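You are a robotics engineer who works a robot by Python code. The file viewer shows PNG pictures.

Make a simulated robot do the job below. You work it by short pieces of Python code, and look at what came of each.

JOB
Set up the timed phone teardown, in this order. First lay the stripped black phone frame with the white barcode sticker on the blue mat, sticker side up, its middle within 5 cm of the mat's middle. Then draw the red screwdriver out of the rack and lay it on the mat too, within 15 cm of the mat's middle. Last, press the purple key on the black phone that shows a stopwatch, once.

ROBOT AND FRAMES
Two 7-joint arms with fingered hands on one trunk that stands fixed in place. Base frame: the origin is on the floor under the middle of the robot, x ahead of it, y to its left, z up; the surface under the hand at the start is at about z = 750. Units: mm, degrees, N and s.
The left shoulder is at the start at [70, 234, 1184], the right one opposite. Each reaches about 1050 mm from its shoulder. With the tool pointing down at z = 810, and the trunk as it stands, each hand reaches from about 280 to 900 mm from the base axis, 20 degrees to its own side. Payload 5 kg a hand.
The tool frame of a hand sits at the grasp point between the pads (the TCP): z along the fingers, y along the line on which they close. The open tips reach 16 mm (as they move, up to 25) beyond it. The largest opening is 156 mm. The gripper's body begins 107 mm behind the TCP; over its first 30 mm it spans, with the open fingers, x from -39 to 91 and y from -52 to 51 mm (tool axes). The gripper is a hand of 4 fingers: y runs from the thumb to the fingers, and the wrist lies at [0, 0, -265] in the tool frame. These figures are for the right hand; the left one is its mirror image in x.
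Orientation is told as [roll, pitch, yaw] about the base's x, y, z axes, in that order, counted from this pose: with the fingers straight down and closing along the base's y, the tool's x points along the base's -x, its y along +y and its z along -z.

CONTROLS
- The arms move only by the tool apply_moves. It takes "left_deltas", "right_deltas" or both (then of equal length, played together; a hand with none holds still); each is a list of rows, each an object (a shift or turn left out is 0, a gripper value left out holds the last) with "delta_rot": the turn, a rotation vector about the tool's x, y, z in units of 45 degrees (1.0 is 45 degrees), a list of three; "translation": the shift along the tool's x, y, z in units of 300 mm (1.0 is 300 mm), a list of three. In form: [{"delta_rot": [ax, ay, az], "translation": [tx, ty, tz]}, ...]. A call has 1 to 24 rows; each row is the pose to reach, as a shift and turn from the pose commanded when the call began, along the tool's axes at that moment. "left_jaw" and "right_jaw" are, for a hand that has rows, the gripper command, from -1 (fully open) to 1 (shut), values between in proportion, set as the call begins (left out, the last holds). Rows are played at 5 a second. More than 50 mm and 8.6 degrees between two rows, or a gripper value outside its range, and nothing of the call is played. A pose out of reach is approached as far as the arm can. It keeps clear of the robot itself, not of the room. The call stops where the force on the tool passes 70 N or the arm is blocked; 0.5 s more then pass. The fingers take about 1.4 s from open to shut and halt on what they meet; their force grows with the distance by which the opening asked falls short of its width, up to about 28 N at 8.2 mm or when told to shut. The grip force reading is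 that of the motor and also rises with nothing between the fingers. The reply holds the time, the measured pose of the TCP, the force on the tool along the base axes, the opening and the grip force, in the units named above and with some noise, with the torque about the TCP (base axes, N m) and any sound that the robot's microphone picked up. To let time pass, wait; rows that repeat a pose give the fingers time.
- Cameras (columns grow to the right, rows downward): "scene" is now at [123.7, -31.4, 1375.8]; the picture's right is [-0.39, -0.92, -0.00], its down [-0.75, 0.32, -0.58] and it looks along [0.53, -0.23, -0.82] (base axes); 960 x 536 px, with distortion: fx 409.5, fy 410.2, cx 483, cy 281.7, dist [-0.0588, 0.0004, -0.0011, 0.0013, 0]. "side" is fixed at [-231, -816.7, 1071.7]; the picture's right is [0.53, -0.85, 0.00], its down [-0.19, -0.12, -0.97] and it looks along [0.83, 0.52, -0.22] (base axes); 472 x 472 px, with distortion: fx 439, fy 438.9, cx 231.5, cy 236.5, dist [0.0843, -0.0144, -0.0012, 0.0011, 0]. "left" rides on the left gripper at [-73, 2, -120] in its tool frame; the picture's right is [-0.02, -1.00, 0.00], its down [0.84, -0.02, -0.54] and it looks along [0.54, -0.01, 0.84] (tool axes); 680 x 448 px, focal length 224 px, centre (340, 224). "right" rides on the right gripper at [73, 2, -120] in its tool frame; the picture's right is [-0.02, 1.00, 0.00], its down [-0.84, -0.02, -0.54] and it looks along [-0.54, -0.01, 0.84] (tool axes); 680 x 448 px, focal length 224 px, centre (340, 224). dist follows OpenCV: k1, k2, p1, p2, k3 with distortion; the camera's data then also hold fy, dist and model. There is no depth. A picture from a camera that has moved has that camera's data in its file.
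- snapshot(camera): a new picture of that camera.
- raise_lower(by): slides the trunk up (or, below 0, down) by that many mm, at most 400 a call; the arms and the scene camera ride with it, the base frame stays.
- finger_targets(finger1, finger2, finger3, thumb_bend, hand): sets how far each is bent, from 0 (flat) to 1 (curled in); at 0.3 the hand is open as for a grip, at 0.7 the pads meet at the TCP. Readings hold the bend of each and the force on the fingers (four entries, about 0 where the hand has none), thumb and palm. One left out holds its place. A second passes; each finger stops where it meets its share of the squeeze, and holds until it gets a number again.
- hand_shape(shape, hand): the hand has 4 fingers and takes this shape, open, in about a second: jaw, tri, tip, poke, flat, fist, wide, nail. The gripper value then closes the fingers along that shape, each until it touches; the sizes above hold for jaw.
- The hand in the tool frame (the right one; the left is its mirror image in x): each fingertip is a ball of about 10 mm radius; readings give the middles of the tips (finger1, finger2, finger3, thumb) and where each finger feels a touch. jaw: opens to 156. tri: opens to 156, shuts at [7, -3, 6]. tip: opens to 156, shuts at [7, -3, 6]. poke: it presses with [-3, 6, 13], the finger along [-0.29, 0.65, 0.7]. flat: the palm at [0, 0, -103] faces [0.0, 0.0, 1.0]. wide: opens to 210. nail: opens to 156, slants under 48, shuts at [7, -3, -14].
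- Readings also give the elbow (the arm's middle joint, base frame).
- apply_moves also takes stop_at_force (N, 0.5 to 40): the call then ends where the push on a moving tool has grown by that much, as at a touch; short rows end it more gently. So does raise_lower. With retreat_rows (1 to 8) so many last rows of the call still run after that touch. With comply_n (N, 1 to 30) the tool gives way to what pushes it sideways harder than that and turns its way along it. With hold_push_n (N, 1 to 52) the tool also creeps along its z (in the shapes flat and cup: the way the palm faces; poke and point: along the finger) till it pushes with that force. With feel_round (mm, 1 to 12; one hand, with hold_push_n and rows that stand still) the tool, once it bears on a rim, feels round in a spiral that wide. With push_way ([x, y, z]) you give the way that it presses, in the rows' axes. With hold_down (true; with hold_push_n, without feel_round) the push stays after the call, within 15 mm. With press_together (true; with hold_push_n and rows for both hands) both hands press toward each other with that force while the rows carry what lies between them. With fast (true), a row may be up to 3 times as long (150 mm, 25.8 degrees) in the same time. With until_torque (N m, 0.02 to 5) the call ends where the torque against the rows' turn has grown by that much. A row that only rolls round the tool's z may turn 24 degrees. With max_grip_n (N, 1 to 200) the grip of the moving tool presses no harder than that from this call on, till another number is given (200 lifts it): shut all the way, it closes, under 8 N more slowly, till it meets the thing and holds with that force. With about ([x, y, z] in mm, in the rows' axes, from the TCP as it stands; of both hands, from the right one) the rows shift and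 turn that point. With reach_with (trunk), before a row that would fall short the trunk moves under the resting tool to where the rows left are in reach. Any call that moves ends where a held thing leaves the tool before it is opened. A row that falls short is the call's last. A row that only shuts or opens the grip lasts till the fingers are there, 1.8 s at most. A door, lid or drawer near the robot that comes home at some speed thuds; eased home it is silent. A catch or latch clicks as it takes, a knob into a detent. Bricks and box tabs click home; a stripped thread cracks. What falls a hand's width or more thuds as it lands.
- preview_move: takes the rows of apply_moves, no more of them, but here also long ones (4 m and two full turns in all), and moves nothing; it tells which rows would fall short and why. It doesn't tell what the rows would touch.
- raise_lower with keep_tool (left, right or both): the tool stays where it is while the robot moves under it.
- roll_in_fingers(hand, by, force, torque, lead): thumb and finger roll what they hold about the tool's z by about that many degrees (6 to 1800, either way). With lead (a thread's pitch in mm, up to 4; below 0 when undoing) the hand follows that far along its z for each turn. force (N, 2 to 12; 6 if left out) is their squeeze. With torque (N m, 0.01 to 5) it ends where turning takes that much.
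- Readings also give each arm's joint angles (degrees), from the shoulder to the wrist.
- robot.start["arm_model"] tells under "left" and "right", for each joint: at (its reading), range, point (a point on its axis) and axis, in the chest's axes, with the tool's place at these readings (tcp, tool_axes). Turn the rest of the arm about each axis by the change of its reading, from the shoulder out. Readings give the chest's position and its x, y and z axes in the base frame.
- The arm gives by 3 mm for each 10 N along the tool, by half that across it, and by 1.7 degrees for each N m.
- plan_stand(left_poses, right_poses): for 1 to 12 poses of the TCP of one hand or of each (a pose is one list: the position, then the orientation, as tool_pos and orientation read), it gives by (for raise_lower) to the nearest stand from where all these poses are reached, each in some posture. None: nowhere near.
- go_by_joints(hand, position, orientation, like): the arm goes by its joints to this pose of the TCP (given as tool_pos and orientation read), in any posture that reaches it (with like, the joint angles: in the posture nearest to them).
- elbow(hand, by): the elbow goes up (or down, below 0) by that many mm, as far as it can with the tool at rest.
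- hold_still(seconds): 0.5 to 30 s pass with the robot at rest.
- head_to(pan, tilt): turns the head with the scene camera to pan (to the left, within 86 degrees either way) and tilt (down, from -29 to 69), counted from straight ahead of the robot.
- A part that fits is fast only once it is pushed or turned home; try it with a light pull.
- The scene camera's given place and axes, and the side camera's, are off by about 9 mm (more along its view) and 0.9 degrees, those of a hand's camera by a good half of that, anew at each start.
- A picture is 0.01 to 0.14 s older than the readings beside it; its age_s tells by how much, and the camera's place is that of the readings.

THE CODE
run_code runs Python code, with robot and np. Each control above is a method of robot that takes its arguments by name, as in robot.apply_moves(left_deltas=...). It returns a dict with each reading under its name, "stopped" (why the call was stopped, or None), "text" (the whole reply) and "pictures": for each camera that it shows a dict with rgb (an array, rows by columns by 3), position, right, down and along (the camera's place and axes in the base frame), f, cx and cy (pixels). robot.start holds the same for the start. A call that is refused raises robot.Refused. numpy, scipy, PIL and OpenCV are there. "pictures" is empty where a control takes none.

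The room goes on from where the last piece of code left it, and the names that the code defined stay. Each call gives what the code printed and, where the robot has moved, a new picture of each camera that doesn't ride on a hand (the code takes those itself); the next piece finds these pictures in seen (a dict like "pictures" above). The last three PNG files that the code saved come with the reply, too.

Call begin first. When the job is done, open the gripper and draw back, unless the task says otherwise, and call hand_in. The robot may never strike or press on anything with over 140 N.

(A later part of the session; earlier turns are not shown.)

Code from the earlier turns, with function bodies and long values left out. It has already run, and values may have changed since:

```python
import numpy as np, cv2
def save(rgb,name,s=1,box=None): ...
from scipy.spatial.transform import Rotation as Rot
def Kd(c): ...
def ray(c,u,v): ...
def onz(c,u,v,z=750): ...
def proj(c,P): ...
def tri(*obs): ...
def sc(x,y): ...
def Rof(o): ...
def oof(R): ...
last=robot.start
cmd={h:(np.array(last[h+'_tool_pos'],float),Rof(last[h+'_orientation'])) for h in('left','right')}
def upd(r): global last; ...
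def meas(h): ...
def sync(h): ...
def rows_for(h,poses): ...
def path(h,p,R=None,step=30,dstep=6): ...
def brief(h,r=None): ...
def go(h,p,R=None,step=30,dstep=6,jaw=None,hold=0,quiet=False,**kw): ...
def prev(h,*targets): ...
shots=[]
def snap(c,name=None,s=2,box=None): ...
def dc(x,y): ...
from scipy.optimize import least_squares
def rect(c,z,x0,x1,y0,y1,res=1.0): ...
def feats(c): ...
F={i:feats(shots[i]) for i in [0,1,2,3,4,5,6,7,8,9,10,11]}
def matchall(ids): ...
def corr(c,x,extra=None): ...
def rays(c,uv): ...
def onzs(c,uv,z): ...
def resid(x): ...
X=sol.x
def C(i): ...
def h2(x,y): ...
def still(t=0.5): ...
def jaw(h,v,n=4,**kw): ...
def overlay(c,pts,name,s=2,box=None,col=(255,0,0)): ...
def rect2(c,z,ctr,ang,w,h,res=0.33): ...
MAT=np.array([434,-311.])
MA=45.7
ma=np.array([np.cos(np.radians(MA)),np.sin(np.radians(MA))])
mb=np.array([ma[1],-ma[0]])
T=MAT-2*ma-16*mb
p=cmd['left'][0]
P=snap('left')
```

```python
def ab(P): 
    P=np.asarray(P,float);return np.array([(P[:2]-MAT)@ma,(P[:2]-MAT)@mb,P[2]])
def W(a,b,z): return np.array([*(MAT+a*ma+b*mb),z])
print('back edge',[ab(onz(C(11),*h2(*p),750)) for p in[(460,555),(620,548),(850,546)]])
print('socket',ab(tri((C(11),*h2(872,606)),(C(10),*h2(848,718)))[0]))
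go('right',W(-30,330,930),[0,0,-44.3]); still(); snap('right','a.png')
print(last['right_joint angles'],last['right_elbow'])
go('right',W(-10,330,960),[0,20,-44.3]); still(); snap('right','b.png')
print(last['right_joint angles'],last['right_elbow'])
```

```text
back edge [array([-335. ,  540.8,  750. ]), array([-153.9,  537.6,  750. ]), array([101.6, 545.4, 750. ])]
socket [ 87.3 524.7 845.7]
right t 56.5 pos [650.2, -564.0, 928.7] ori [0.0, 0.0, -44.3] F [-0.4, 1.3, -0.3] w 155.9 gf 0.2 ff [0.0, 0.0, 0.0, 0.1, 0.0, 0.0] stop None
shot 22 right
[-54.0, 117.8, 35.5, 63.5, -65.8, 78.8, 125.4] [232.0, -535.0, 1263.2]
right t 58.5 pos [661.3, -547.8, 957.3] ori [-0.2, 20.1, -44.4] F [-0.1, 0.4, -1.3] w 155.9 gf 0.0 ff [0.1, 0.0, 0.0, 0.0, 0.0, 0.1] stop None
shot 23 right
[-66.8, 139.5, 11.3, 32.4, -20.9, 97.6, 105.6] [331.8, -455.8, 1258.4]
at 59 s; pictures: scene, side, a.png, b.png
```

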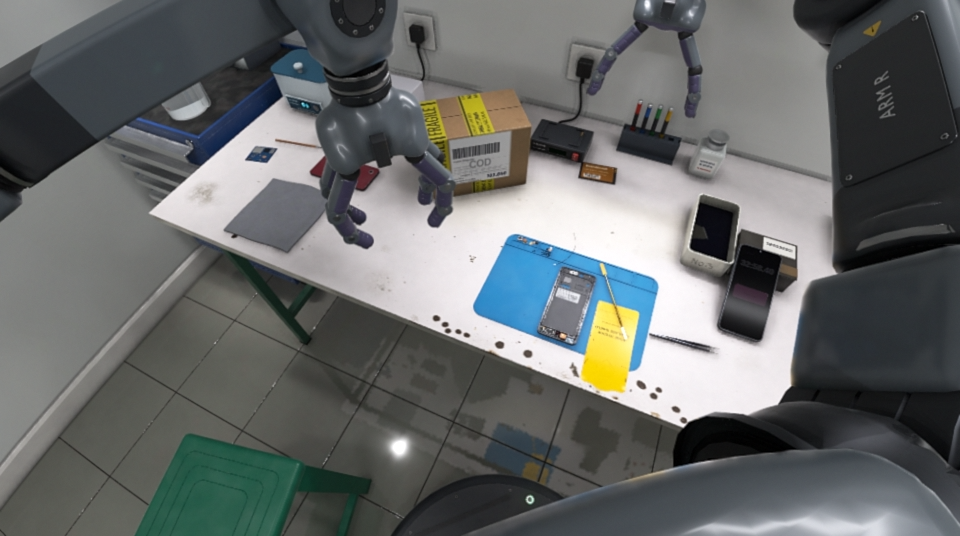

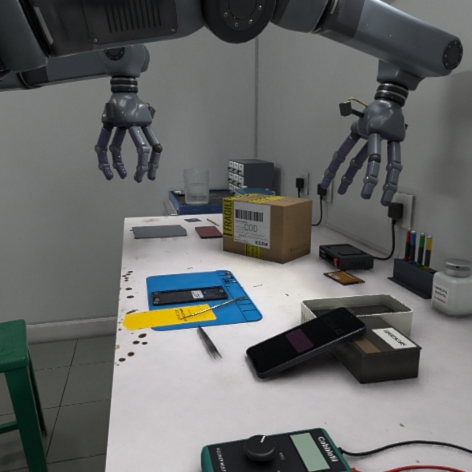

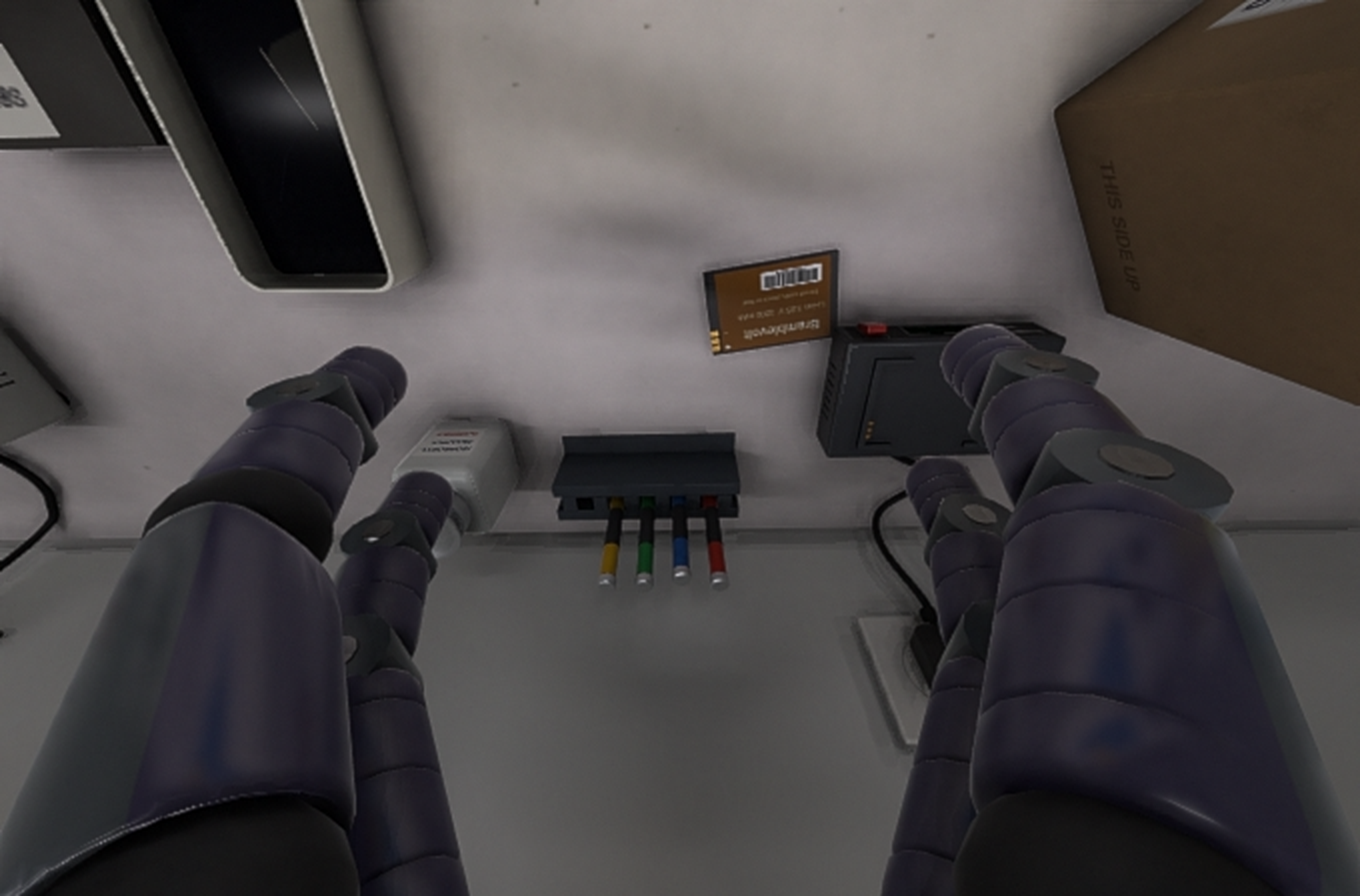

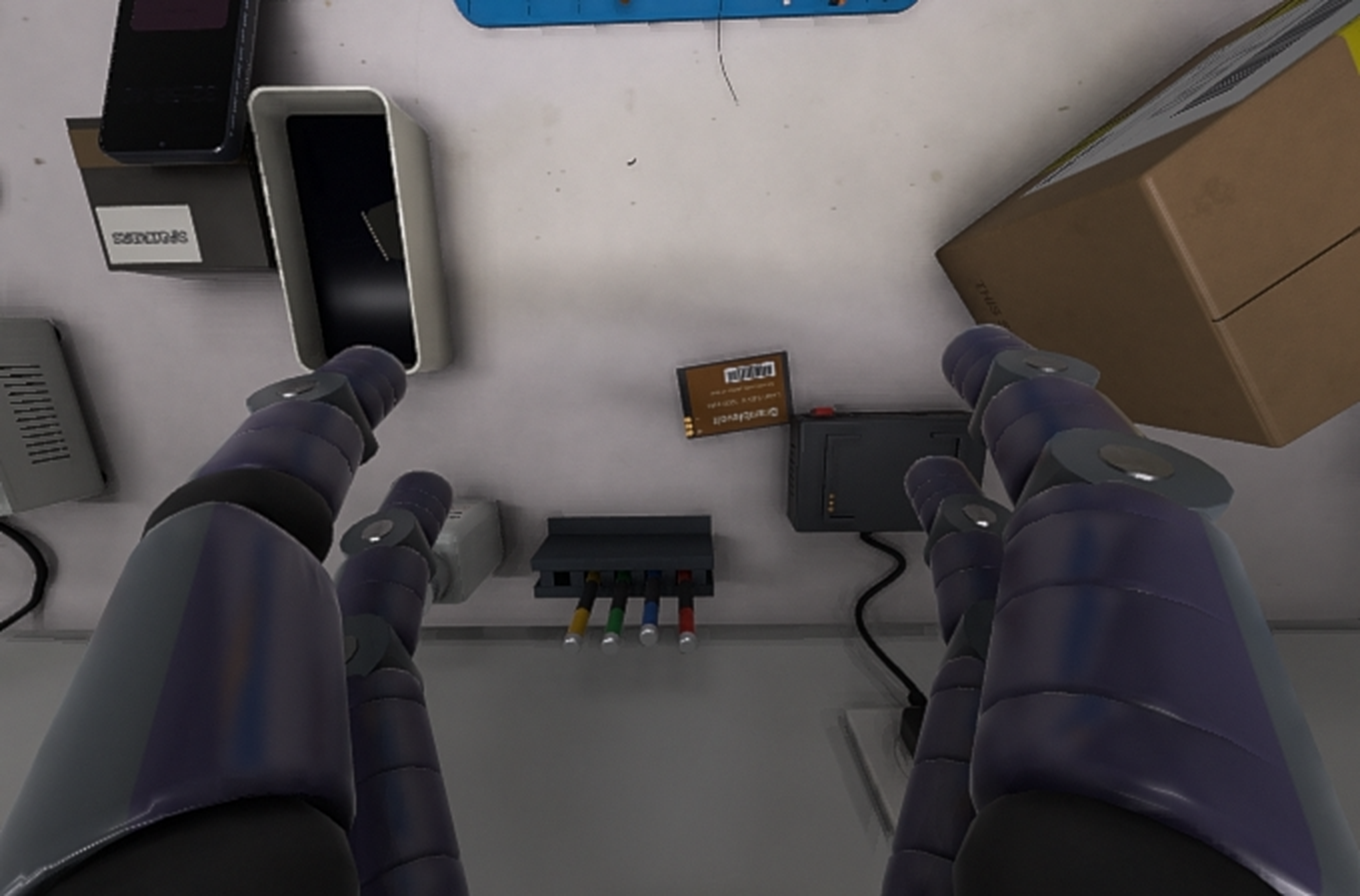

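```python
for n,pts in dict(red=[(720,580),(688,642),(771,577),(770,709)],blue=[(682,572),(649,634),(744,572),(750,706)],green=[(645,579),(610,641),(716,577),(729,709)],redhole=[(709,501),(684,577),(758,520),(760,651)],rackFL=[(740,490),(713,569),(781,510),(777,644)],rackFR=[(552,494),(531,569),(639,514),(667,648)]).items():
    x,e=tri(*[(C(i),*h2(*p)) for i,p in zip((22,23,11,10),pts)]);print(n,x,ab(x),e)
print('box top BR',ab(onz(C(23),*h2(1280,446),901)),'FR',ab(onz(C(23),*h2(1143,174),901)))
print('charger',ab(tri((C(22),*h2(829,455)),(C(23),*h2(796,530)))[0]))
save(shots[22]['rgb'],'c.png',10,(270,210,380,300))
go('right',W(-20,200,960),[0,0,-44.3])
r=upd(robot.hand_shape(shape='tip',hand='right'));print(r['right_fingertips'],r['right_bend'],r['right_grip_width'])
snap('right','a.png')
for v in (0,0.5,0.65,0.8): jaw('right',v)
snap('right','b.png')
```

```text
red [ 764.3 -646.4  859.9] [ -9.3 470.6 859.9] [1.6, 0.5, 2.7, 0.8]
blue [ 744.7 -658.3  858.9] [-31.6 464.9 858.9] [1.0, 1.1, 2.7, 0.8]
green [ 731.5 -677.1  859.8] [-54.2 468.6 859.8] [1.4, 0.9, 2.6, 0.7]
redhole [ 757.5 -642.8  796.6] [-11.5 463.3 796.6] [0.4, 0.8, 1.6, 0.6]
rackFL [ 770.5 -624.9  789.5] [ 10.4 460.1 789.5] [0.4, 2.0, 3.1, 1.3]
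rackFR [ 674.2 -715.7  794.5] [-121.9  454.6  794.5] [0.7, 1.4, 2.6, 1.0]
box top BR [246.8 352.7 901. ] FR [168.8 245.1 901. ]
charger [ 70.7 434.1 786.9]
right t 60.6 pos [561.0, -465.9, 958.5] ori [0.3, -0.3, -44.2] F [-0.2, -0.6, -0.5] w 155.9 gf 0.1 ff [0.0, 0.0, 0.0, 0.0, 0.1, 0.1] stop None
[[23.0, 87.1, 6.1], [-22.6, 87.1, 5.9], [-22.0, -86.1, 6.3], [21.7, -86.2, 6.7]] [0.3, 0.3, 0.3, 0.3] 155.9
shot 24 right
0 77.2 [[21.9, 48.7, 5.7], [-21.7, 47.9, 6.1], [-22.0, -48.3, 6.4], [21.8, -49.4, 6.0]] [0.5, 0.5, 0.5, 0.5] [0.0, 0.0, 0.0, 0.0, 0.1, 0.0] None
0.5 39.5 [[22.5, 29.3, 6.0], [-22.1, 29.1, 6.0], [-22.6, -29.1, 5.5], [21.4, -29.0, 5.7]] [0.6, 0.6, 0.6, 0.6] [0.1, 0.0, 0.0, 0.0, 0.0, 0.0] None
0.65 26.8 [[21.3, 22.9, 6.3], [-21.8, 23.3, 6.4], [-22.4, -22.9, 6.3], [21.4, -23.1, 5.4]] [0.63, 0.63, 0.63, 0.63] [0.0, 0.0, 0.0, 0.0, 0.1, 0.1] None
0.8 15.8 [[22.2, 17.9, 6.1], [-21.7, 18.1, 6.2], [-22.7, -17.2, 5.8], [22.3, -17.7, 5.8]] [0.66, 0.66, 0.66, 0.66] [0.0, 0.0, 0.0, 0.0, 0.1, 0.0] None
shot 25 right
at 68 s; pictures: scene, side, c.png, a.png, b.png
```

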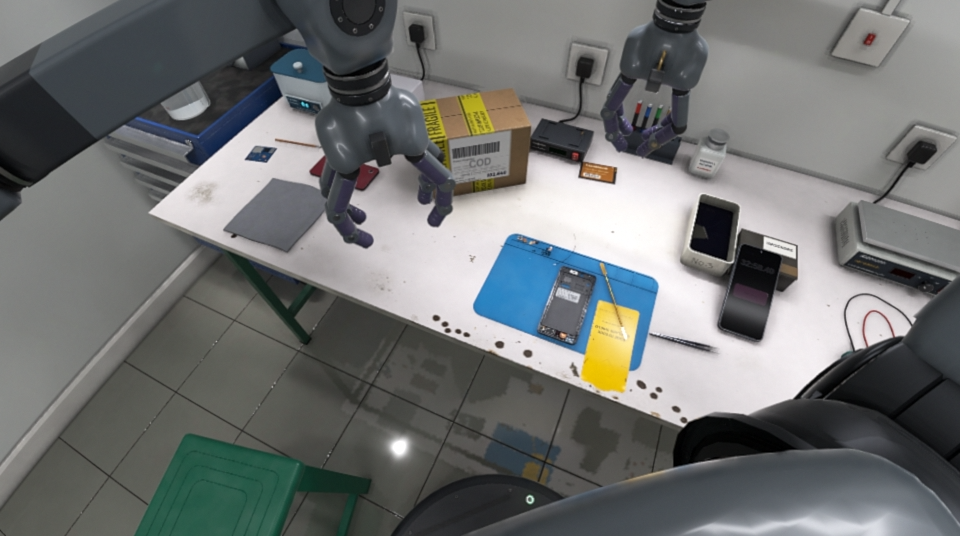

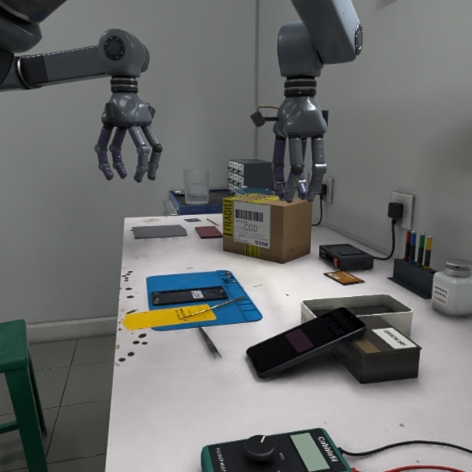

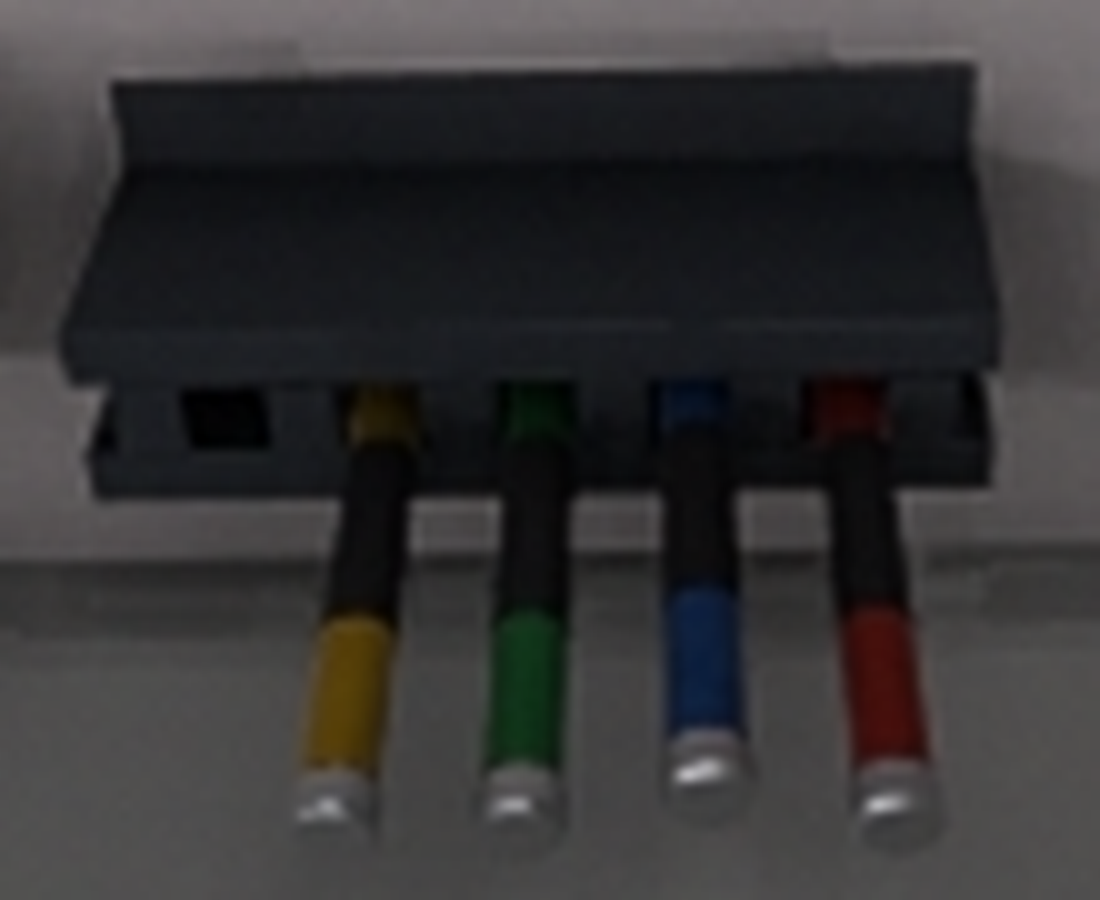

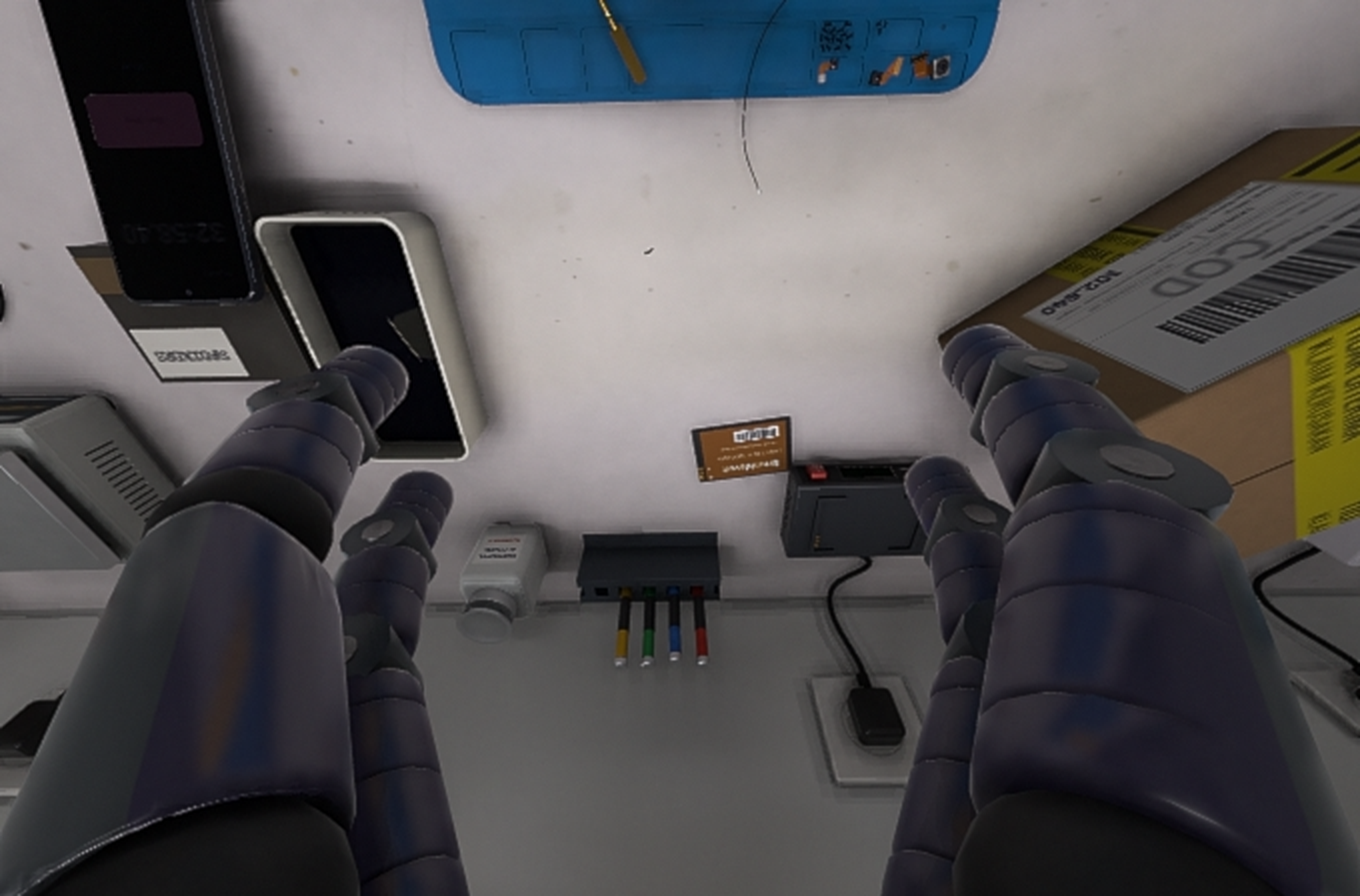

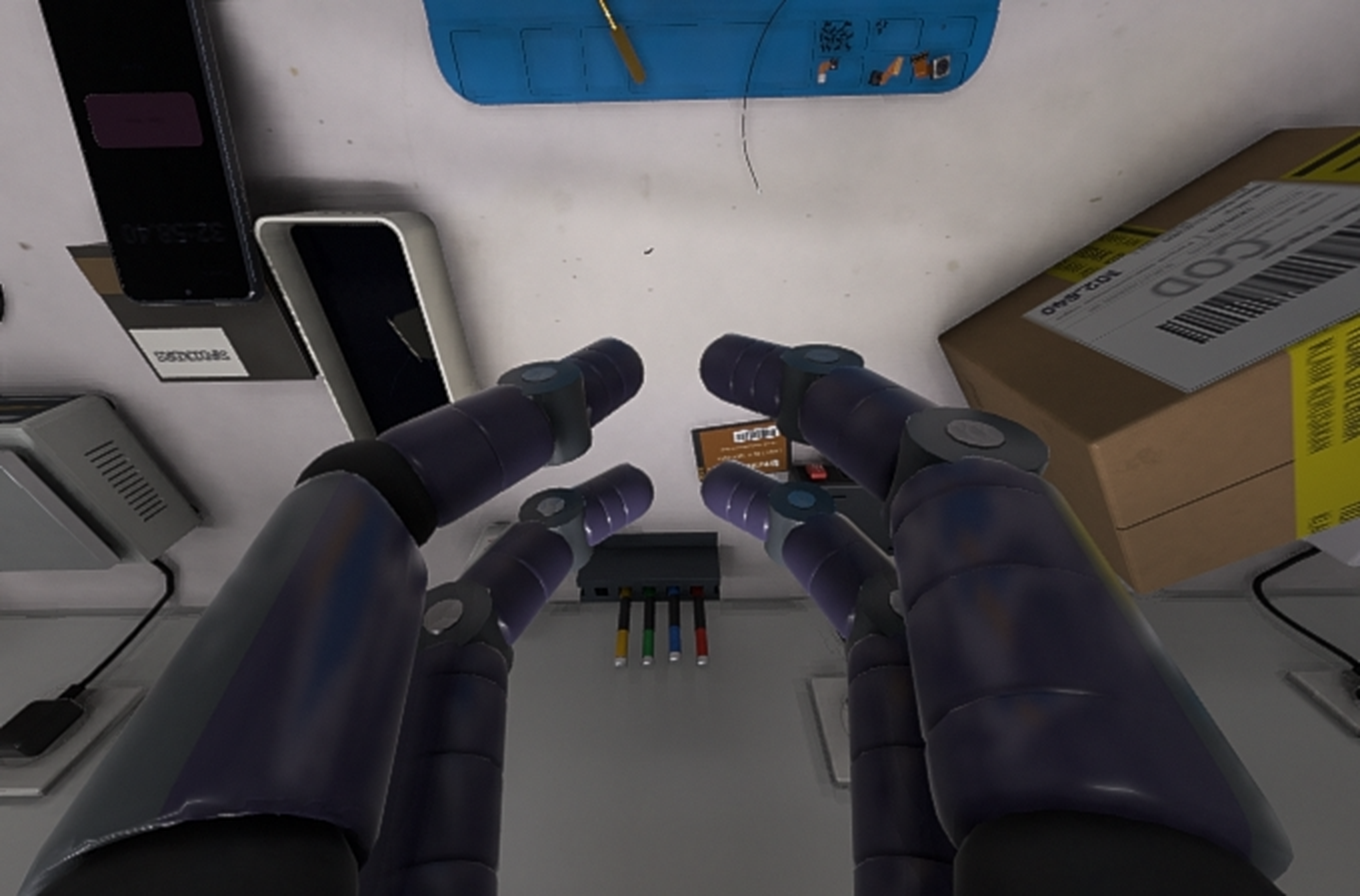

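```python
U=np.array([0,0,1.])
def Rtilt(az,th):
    f=np.array([np.cos(np.radians(az)),np.sin(np.radians(az)),0]);t=np.radians(th)
    z=f*np.sin(t)-U*np.cos(t);x=f*np.cos(t)+U*np.sin(t)
    return np.stack([x,np.cross(z,x),z],1)
PIN=np.array([22,0,6.])
def tcp(P,R): return np.array(P)-R@PIN
Rg=Rtilt(15.7,40);Pg=W(-10,469,845)
print(oof(Rg),tcp(Pg,Rg))
def Rlay(az,th):  # screwdriver tip points to azimuth az
    e=np.array([np.cos(np.radians(az)),np.sin(np.radians(az)),0]);t=np.radians(th)
    z=e*np.cos(t)-U*np.sin(t);x=-U*np.cos(t)-e*np.sin(t)
    return np.stack([x,np.cross(z,x),z],1)
# own kinematics
AM=robot.start['arm_model']['right']
def fk(q,chest):
    T=np.eye(4);pts=[]
    for i in range(7):
        ax=np.array(AM['axis'][i]);p=np.array(AM['point'][i]);pts.append(T[:3,:3]@p+T[:3,3]+chest)
        R=Rot.from_rotvec(ax/np.linalg.norm(ax)*(q[i]-AM['at'][i]),degrees=True).as_matrix()
        M=np.eye(4);M[:3,:3]=R;M[:3,3]=p-R@p;T=T@M
    return T[:3,:3]@np.array(AM['tcp'])+T[:3,3]+chest,T[:3,:3]@np.array(AM['tool_axes']).T,pts
print(fk(last['right_joint angles'],np.array(last['chest position']))[0],last['right_tool_pos'],last['right_joint angles'])
lo,hi=np.array(AM['range']).T
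def ik(p,R,q0,cz=1184):
    ch=np.array([0,0,cz])
    def f(q):
        a,B,_=fk(q,ch);return np.r_[a-p,Rot.from_matrix(B.T@R).as_rotvec(degrees=True)*5,(q-q0)*0.01]
    s=least_squares(f,np.clip(q0,lo+2,hi-2),bounds=(lo+1,hi-1));return s.x,np.linalg.norm(s.fun[:6]),fk(s.x,ch)[2][3]
q0=np.array(last['right_joint angles']);q0[6]=-100
qg,e,el=ik(tcp(Pg,Rg),Rg,q0);print('grasp',qg,e,el)
for az in(45,20,0,-20,-44):
    R=Rlay(az,40);print(az,*ik(tcp(W(55,-65,765),R),R,qg))
```

```text
[   0.    40.  -164.3] [ 742.7 -651.3  835.5]
[ 560.6 -466.4  958.8] [561.6, -466.6, 957.1] [-17.8, 122.9, -0.3, 93.6, -57.9, 69.8, 137.2]
grasp [  31.7   63.1  -22.3   50.9  -84.7   56.7 -141.8] 0.006555243549670519 [ 185.2 -541.2 1055.4]
45 [ -23.4  118.2  -27.7  129.6 -101.5  -16.9   88.4] 0.028397497534949155 [ 157.3 -550.3 1312.6]
20 [-65.   60.7   3.1 143.  -20.2 -29.3 -29.2] 10.093570780411259 [ -70.8 -540.7 1082.4]
0 [ 112.    56.  -146.   143.  -163.    71.1 -158. ] 45.86305246522333 [ 276.6 -514.3 1238.2]
-20 [ 110.4   39.8 -146.   143.  -155.9   87.6 -131. ] 1.6313199478407365 [ 343.6 -443.9 1257.1]
-44 [  61.8   55.1  -95.9  136.2 -163.   112.6 -147.4] 0.006549673205437928 [ 269.4 -502.8 1073.6]
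at 68 s; pictures: none, as the robot has not moved
```

```python
for cz in (1184,1284,1384):
  qg,e,el=ik(tcp(Pg,Rg),Rg,np.array([31.7,63.1,-22.3,50.9,-84.7,56.7,-141.8]),cz);print(cz,'grasp',qg,round(e,1),el)
  for az in(45,25,5,-15,-44):
    R=Rlay(az,42);q0=qg.copy();q0[6]=30;q0[3]=100
    q,e,el=ik(tcp(W(60,-65,765),R),R,q0,cz);print('  ',az,q,round(e,1),el)
```

```text
1184 grasp [  31.7   63.1  -22.3   50.9  -84.7   56.7 -141.8] 0.0 [ 185.2 -541.2 1055.4]
   45 [  51.5  101.8 -101.7  131.4  -57.6    3.4   22.7] 0.0 [  34.2 -584.  1204.2]
   25 [ -3.1 102.8 -57.5 140.2 -40.1 -28.2  20.7] 0.0 [  90.4 -582.3 1233.7]
   5 [ -49.3  -22.    15.2  143.  -150.5   50.7   46.7] 12.1 [-158.9 -109.8  945.4]
   -15 [  13.8   73.5  -43.1  143.  -163.    79.2  171. ] 43.8 [ 122.2 -564.  1071.9]
   -44 [-65.  146.   23.1 143.   39.9 -85.2  73. ] 37.6 [ 353.2 -419.2 1282.9]
1284 grasp [  30.9   54.9  -22.4   40.3  -83.6   51.5 -152.2] 0.0 [ 205.2 -513.7 1117.6]
   45 [  96.3   87.4 -146.   119.8 -129.2    0.3   98.4] 5.5 [ 107.  -583.6 1260.9]
   25 [ -7.1  85.5 -58.9 125.8 -46.8 -27.1  16.9] 0.0 [  79.9 -581.5 1226.9]
   5 [ -49.5   -8.6   12.3  130.8 -151.3   37.4   56.1] 0.0 [-174.1 -188.1 1033.2]
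   -15 [  14.2   73.1  -50.7  134.6 -163.    68.8  171. ] 71.9 [ 121.2 -562.2 1166.6]
   -44 [-36.7  -3.4 -24.  117.5 -63.1 -66.8 -14.2] 0.0 [-115.2 -199.3  985.5]
1384 grasp [  38.7   41.7  -14.3   16.6  -89.1   49.3 -171. ] 1.1 [ 262.1 -461.1 1194.9]
   45 [-37.4  40.5  -4.6 102.2 -90.7  28.   14.2] 0.0 [ -67.4 -459.9 1150.8]
   25 [ -42.8   22.4    3.8  108.6 -120.    24.9   39.1] 0.0 [-126.4 -369.4 1124.2]
   5 [ -44.3  -10.6   12.5  113.2 -141.1   27.    40.6] 0.0 [-149.5 -175.5 1113.7]
   -15 [ -45.4  -22.    12.2  115.3 -163.    18.9   63.2] 14.8 [-141.5 -108.3 1130.7]
   -44 [   1.    52.8  -35.1  116.7 -163.    79.4  171. ] 134.5 [ 100.6 -502.1 1157.3]
at 68 s; pictures: none, as the robot has not moved
```

```python
jaw('right',0.0,3)
newids=[22,23,24]
for yw,pos in[(15,W(-60,170,950)),(75,W(-60,150,950)),(135,W(-60,170,950)),(195.7,W(-60,200,950))]:
    go('right',pos,[0,0,yw],dstep=8); still(); snap('right'); newids.append(len(shots)-1)
    print(last['right_joint angles'],last['right_elbow'])
save(shots[-1]['rgb'],'a.png',2)
```

```text
0.0 77.1 [[22.6, 49.2, 5.8], [-22.0, 48.5, 6.4], [-21.5, -47.9, 5.7], [22.0, -48.3, 5.7]] [0.5, 0.5, 0.5, 0.5] [0.0, 0.1, 0.0, 0.0, 0.0, 0.1] None
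right t 71.6 pos [512.3, -473.6, 948.2] ori [-0.2, -0.2, 15.1] F [0.0, 0.9, -0.4] w 77.2 gf 0.0 ff [0.0, 0.1, 0.1, 0.0, 0.0, 0.0] stop None
shot 26 right
[-2.1, 112.5, -8.9, 101.1, -69.6, 75.3, 82.2] [107.1, -560.4, 1304.6]
right t 74.1 pos [498.2, -458.1, 947.8] ori [-0.1, 0.0, 75.2] F [-0.1, 0.2, -0.6] w 77.2 gf 0.2 ff [0.0, 0.0, 0.1, 0.0, 0.0, 0.0] stop None
shot 27 right
[4.4, 107.2, -11.3, 104.4, -74.9, 79.5, 25.6] [96.8, -571.6, 1280.5]
right t 76.5 pos [512.2, -473.4, 947.4] ori [0.0, -0.3, 135.0] F [-0.1, 0.3, -0.9] w 77.2 gf 0.0 ff [0.1, 0.0, 0.0, 0.0, 0.0, 0.0] stop None
shot 28 right
[-0.5, 102.2, -3.8, 100.3, -78.5, 83.9, -35.6] [102.1, -577.3, 1250.2]
right t 79.0 pos [534.5, -495.3, 946.0] ori [0.0, -0.2, -163.9] F [-0.4, -0.3, -0.2] w 77.2 gf 0.1 ff [0.1, 0.1, 0.0, 0.0, 0.0, 0.0] stop None
shot 29 right
[-13.0, 104.0, 6.8, 94.5, -76.9, 82.7, -99.7] [123.0, -576.2, 1257.9]
at 80 s; pictures: scene, side, a.png
```

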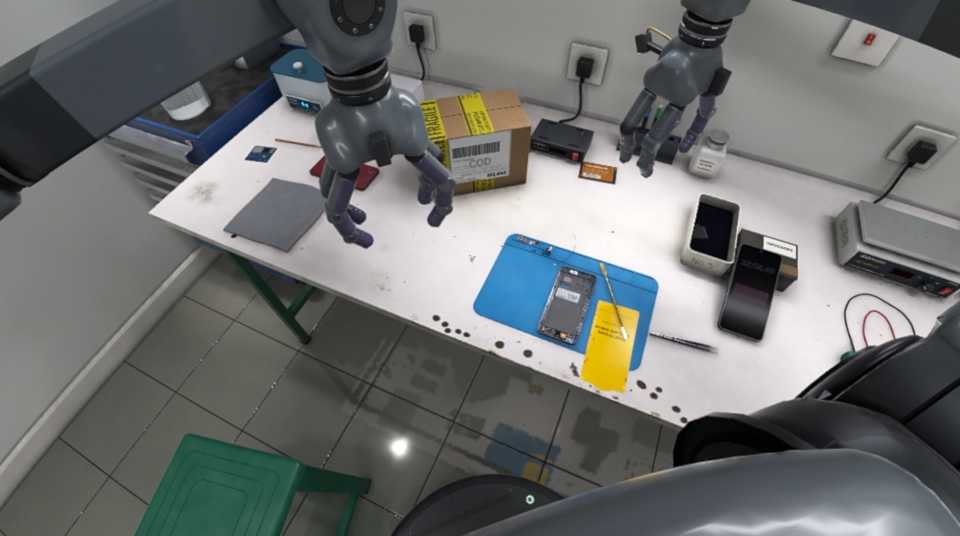

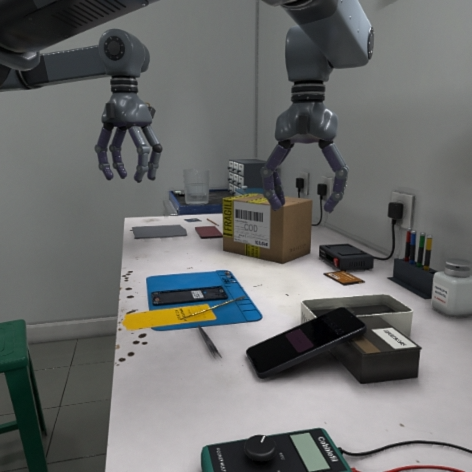

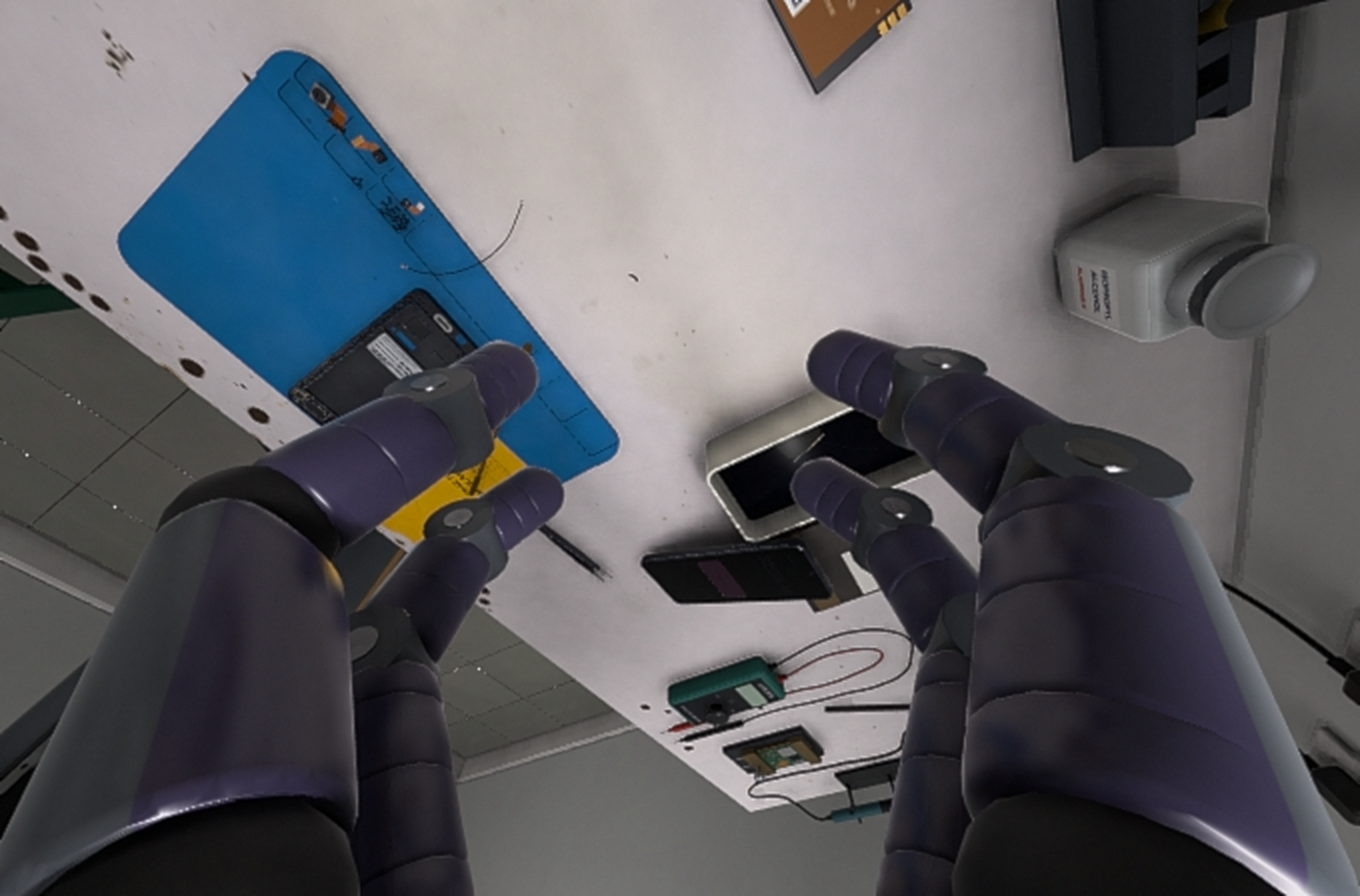

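```python
go('right',tcp(W(-20,330,950),Rg),Rg); still(); snap('right'); newids.append(len(shots)-1)
print(last['right_joint angles'],last['right_elbow'])
def ft(**k):
    r=upd(robot.finger_targets(hand='right',**k));print(r['right_fingertips'],r['right_bend'],r['right_grip_width'],r['right_gripper_force'],r['right_finger forces'],r.get('right_touch'),r['stopped']);return r
ft(finger1=0.63,thumb_bend=0.63); snap('right','a.png')
ft(finger1=0.74,thumb_bend=0.74); snap('right','b.png')
ft(finger1=0.63,thumb_bend=0.63)
```

```text
right t 81.8 pos [634.1, -559.9, 938.6] ori [0.1, 40.2, -164.0] F [0.1, 0.2, -0.2] w 77.0 gf 0.1 ff [0.0, 0.0, 0.0, 0.0, 0.0, 0.0] stop None
shot 30 right
[-9.1, 59.5, 29.8, 91.5, -101.5, 72.1, -120.0] [70.5, -545.0, 1007.5]
[[21.8, 25.8, 7.3], [-22.0, 48.5, 6.4], [-21.5, -47.9, 5.7], [21.7, -23.6, 5.7]] [0.62, 0.5, 0.5, 0.63] 33.7 0.0 [0.1, 0.1, 0.1, 0.1, 0.1, 0.0] None None
shot 31 right
[[21.7, 10.4, 3.8], [-22.0, 48.5, 6.4], [-21.5, -47.9, 5.7], [22.0, -5.4, 3.9]] [0.7, 0.5, 0.5, 0.71] 0.0 0.0 [0.1, 0.0, 0.0, 0.0, 0.0, 0.1] None None
shot 32 right
[[21.5, 22.4, 6.0], [-22.0, 48.5, 6.4], [-21.5, -47.9, 5.7], [21.4, -23.4, 6.5]] [0.63, 0.5, 0.5, 0.63] 31.5 0.2 [0.0, 0.0, 0.0, 0.0, 0.0, 0.0] None None
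at 85 s; pictures: scene, side, a.png, b.png
```

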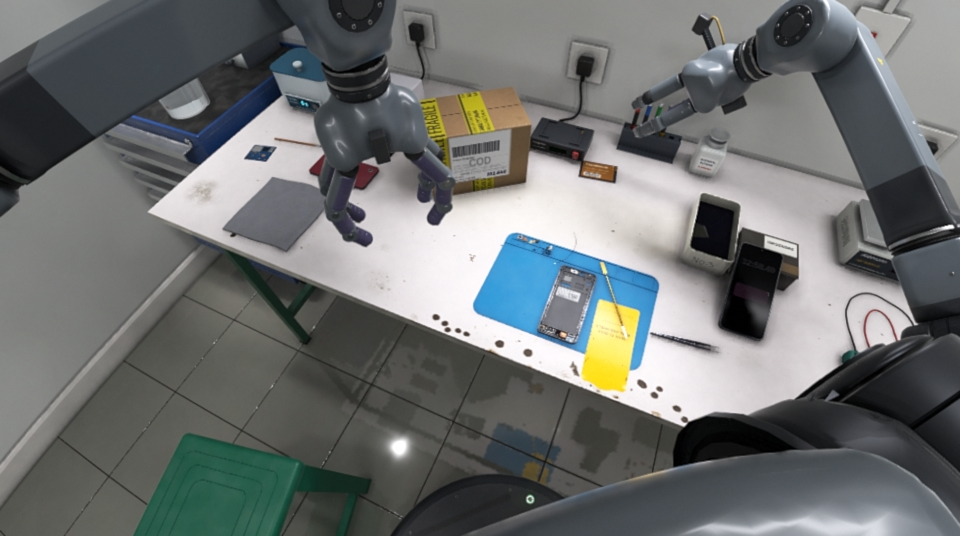

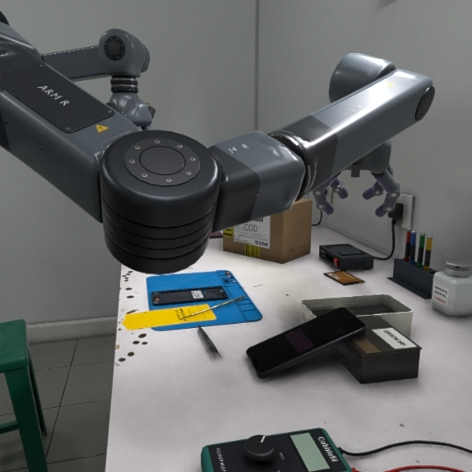

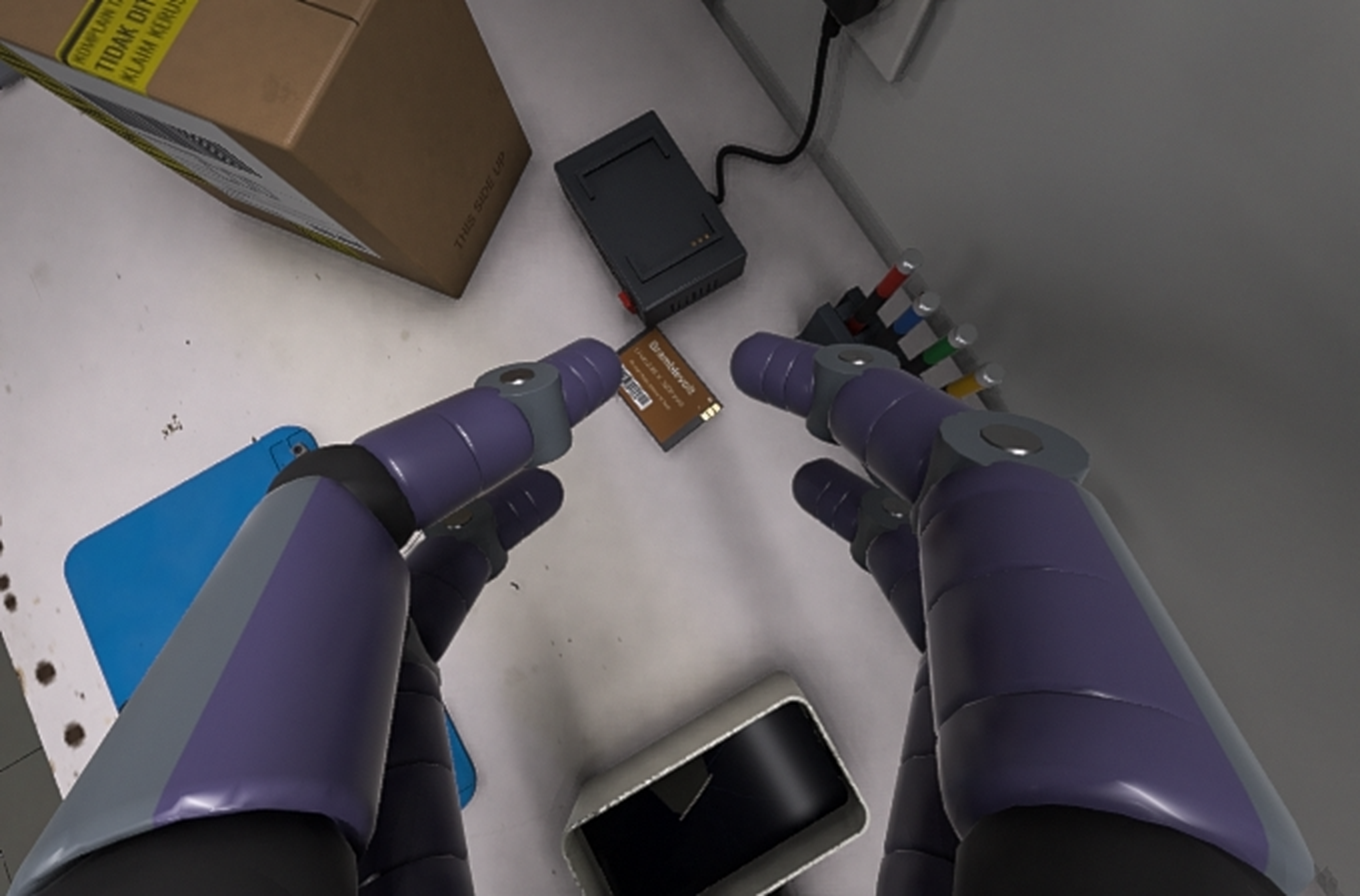

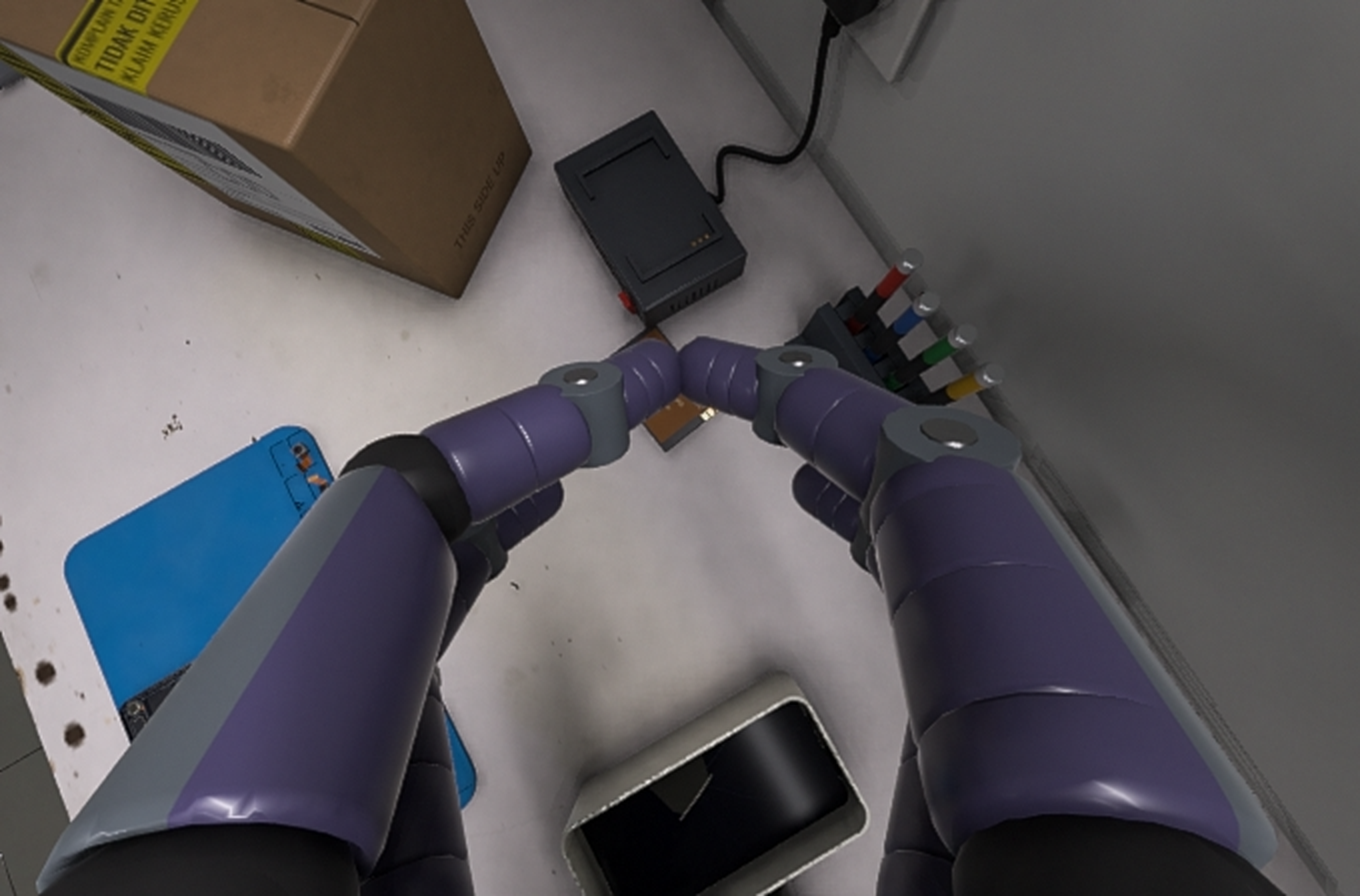

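```python
for i in newids: F[i]=feats(shots[i])
ids2=[3,10]+newids
pairs2=matchall(ids2); print([(a,b,len(u)) for a,b,u,v in pairs2])
tipobs=[(31,[22,25.8,7.0],h2(764,365)),(31,[22,-23.6,6],h2(590,370)),(31,[-22,48.5,6],h2(818,486)),(31,[-22,-48.3,6],h2(539,494))]
def res2(x):
    Xx=X.copy();Xx[6:12]=x[:6]
    Cc={i:corr(shots[i],Xx,x[7+6*n:13+6*n]) for n,i in enumerate(ids2)};out=[]
    for a,b,ua,ub in pairs2:
        ra,rb=rays(Cc[a],ua),rays(Cc[b],ub);n=np.cross(ra,rb);n/=np.linalg.norm(n,axis=1)[:,None]
        out.append(n@(Cc[a]['position']-Cc[b]['position'])/0.7)
        out.append(((onzs(Cc[a],ua,x[6])-onzs(Cc[b],ub,x[6]))[:,:2]).ravel()/2.5)
    for i,t,uv in tipobs:
        p,R=shots[i]['tool'];out.append((proj(corr(shots[i],Xx),p+R@t)[0]-uv)/0.7)
    out.append(x[:6]/np.array([3]*3+[.35]*3));out.append([(x[6]-753)/1]);out.append(x[7:]/np.tile([.7]*3+[.1]*3,len(ids2)))
    return np.concatenate(out)
x0=np.zeros(7+6*len(ids2));x0[:6]=X[6:12];x0[6]=753
s2=least_squares(res2,x0,loss='soft_l1')
np.set_printoptions(precision=2);print(X[6:12],s2.x[:7],np.sqrt(np.mean(s2.fun**2)));print(s2.x[7:].reshape(-1,6));np.set_printoptions(precision=1)
X2=X.copy();X2[6:12]=s2.x[:6]
def C2(i):
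    if isinstance(i,int) and i in ids2:
        n=ids2.index(i);return corr(shots[i],X2,s2.x[7+6*n:13+6*n])
    return corr(shots[i] if isinstance(i,int) else i,X2)
for i,t,uv in tipobs:
    p,R=shots[i]['tool'];print(proj(C2(i),p+R@t)[0]-uv)
for n,pts in dict(red=[(720,581),(688,643),(702,660),(911,260)],blue=[(682,573),(649,635),(675,656),(928,303)],green=[(645,580),(610,642),(647,661),(964,335)]).items():
    x,e=tri(*[(C2(i),*h2(*p)) for i,p in zip((22,23,24,30),pts)]);print(n,x,ab(x),e)
x,e=tri(*[(C2(i),*h2(*p)) for i,p in zip((22,23,24,30),[(712,508),(685,583),(698,598),(859,322)])]);print('red low',x,ab(x),e)
save(shots[30]['rgb'],'a.png',8,(390,110,520,220))
```

```text
[(3, 10, 48), (3, 24, 12), (3, 27, 24), (3, 28, 24), (10, 24, 12), (10, 27, 12), (10, 28, 11), (22, 23, 11), (22, 27, 10), (24, 27, 12), (26, 27, 24), (26, 28, 15), (27, 28, 13), (27, 29, 17), (27, 30, 10), (28, 29, 11)]
[ 1.06  0.2   4.99  0.42 -0.03  0.49] [  2.61  -1.96   4.59  -0.06  -0.32   0.57 754.11] 1.3963917770219814
[[-0.01 -0.12  1.16  0.11  0.06 -0.02]
 [ 0.47  0.24  0.33 -0.07  0.03 -0.01]
 [-0.46 -1.36  1.64  0.3  -0.07  0.04]
 [ 0.87  1.55 -0.75 -0.33  0.11 -0.07]
 [ 0.09 -0.56  0.    0.06 -0.01  0.  ]
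 [ 0.24  0.05 -0.47 -0.01  0.05 -0.06]
 [ 0.95 -0.13  0.06 -0.01  0.01  0.09]
 [ 0.15  0.12 -0.18 -0.06  0.07  0.05]
 [ 0.01 -0.09  0.22 -0.05 -0.03  0.03]
 [ 0.38  0.01 -1.3   0.08 -0.24  0.  ]]
[-2.1  0.2]
[-0.2  1. ]
[ 0.4 -0.3]
[-1.2 -0.5]
red [ 767.8 -649.5  857.1] [ -9.2 475.3 857.1] [1.8, 3.2, 2.0, 2.1]
blue [ 748.4 -662.6  855.3] [-32.1 470.5 855.3] [2.5, 3.2, 1.8, 2.0]
green [ 735.  -682.1  856.4] [-55.3 474.6 856.4] [2.5, 2.6, 2.0, 1.6]
red low [ 760.2 -645.3  800.4] [-11.5 466.9 800.4] [2.7, 4.7, 1.9, 3.9]
at 85 s; pictures: a.png
```

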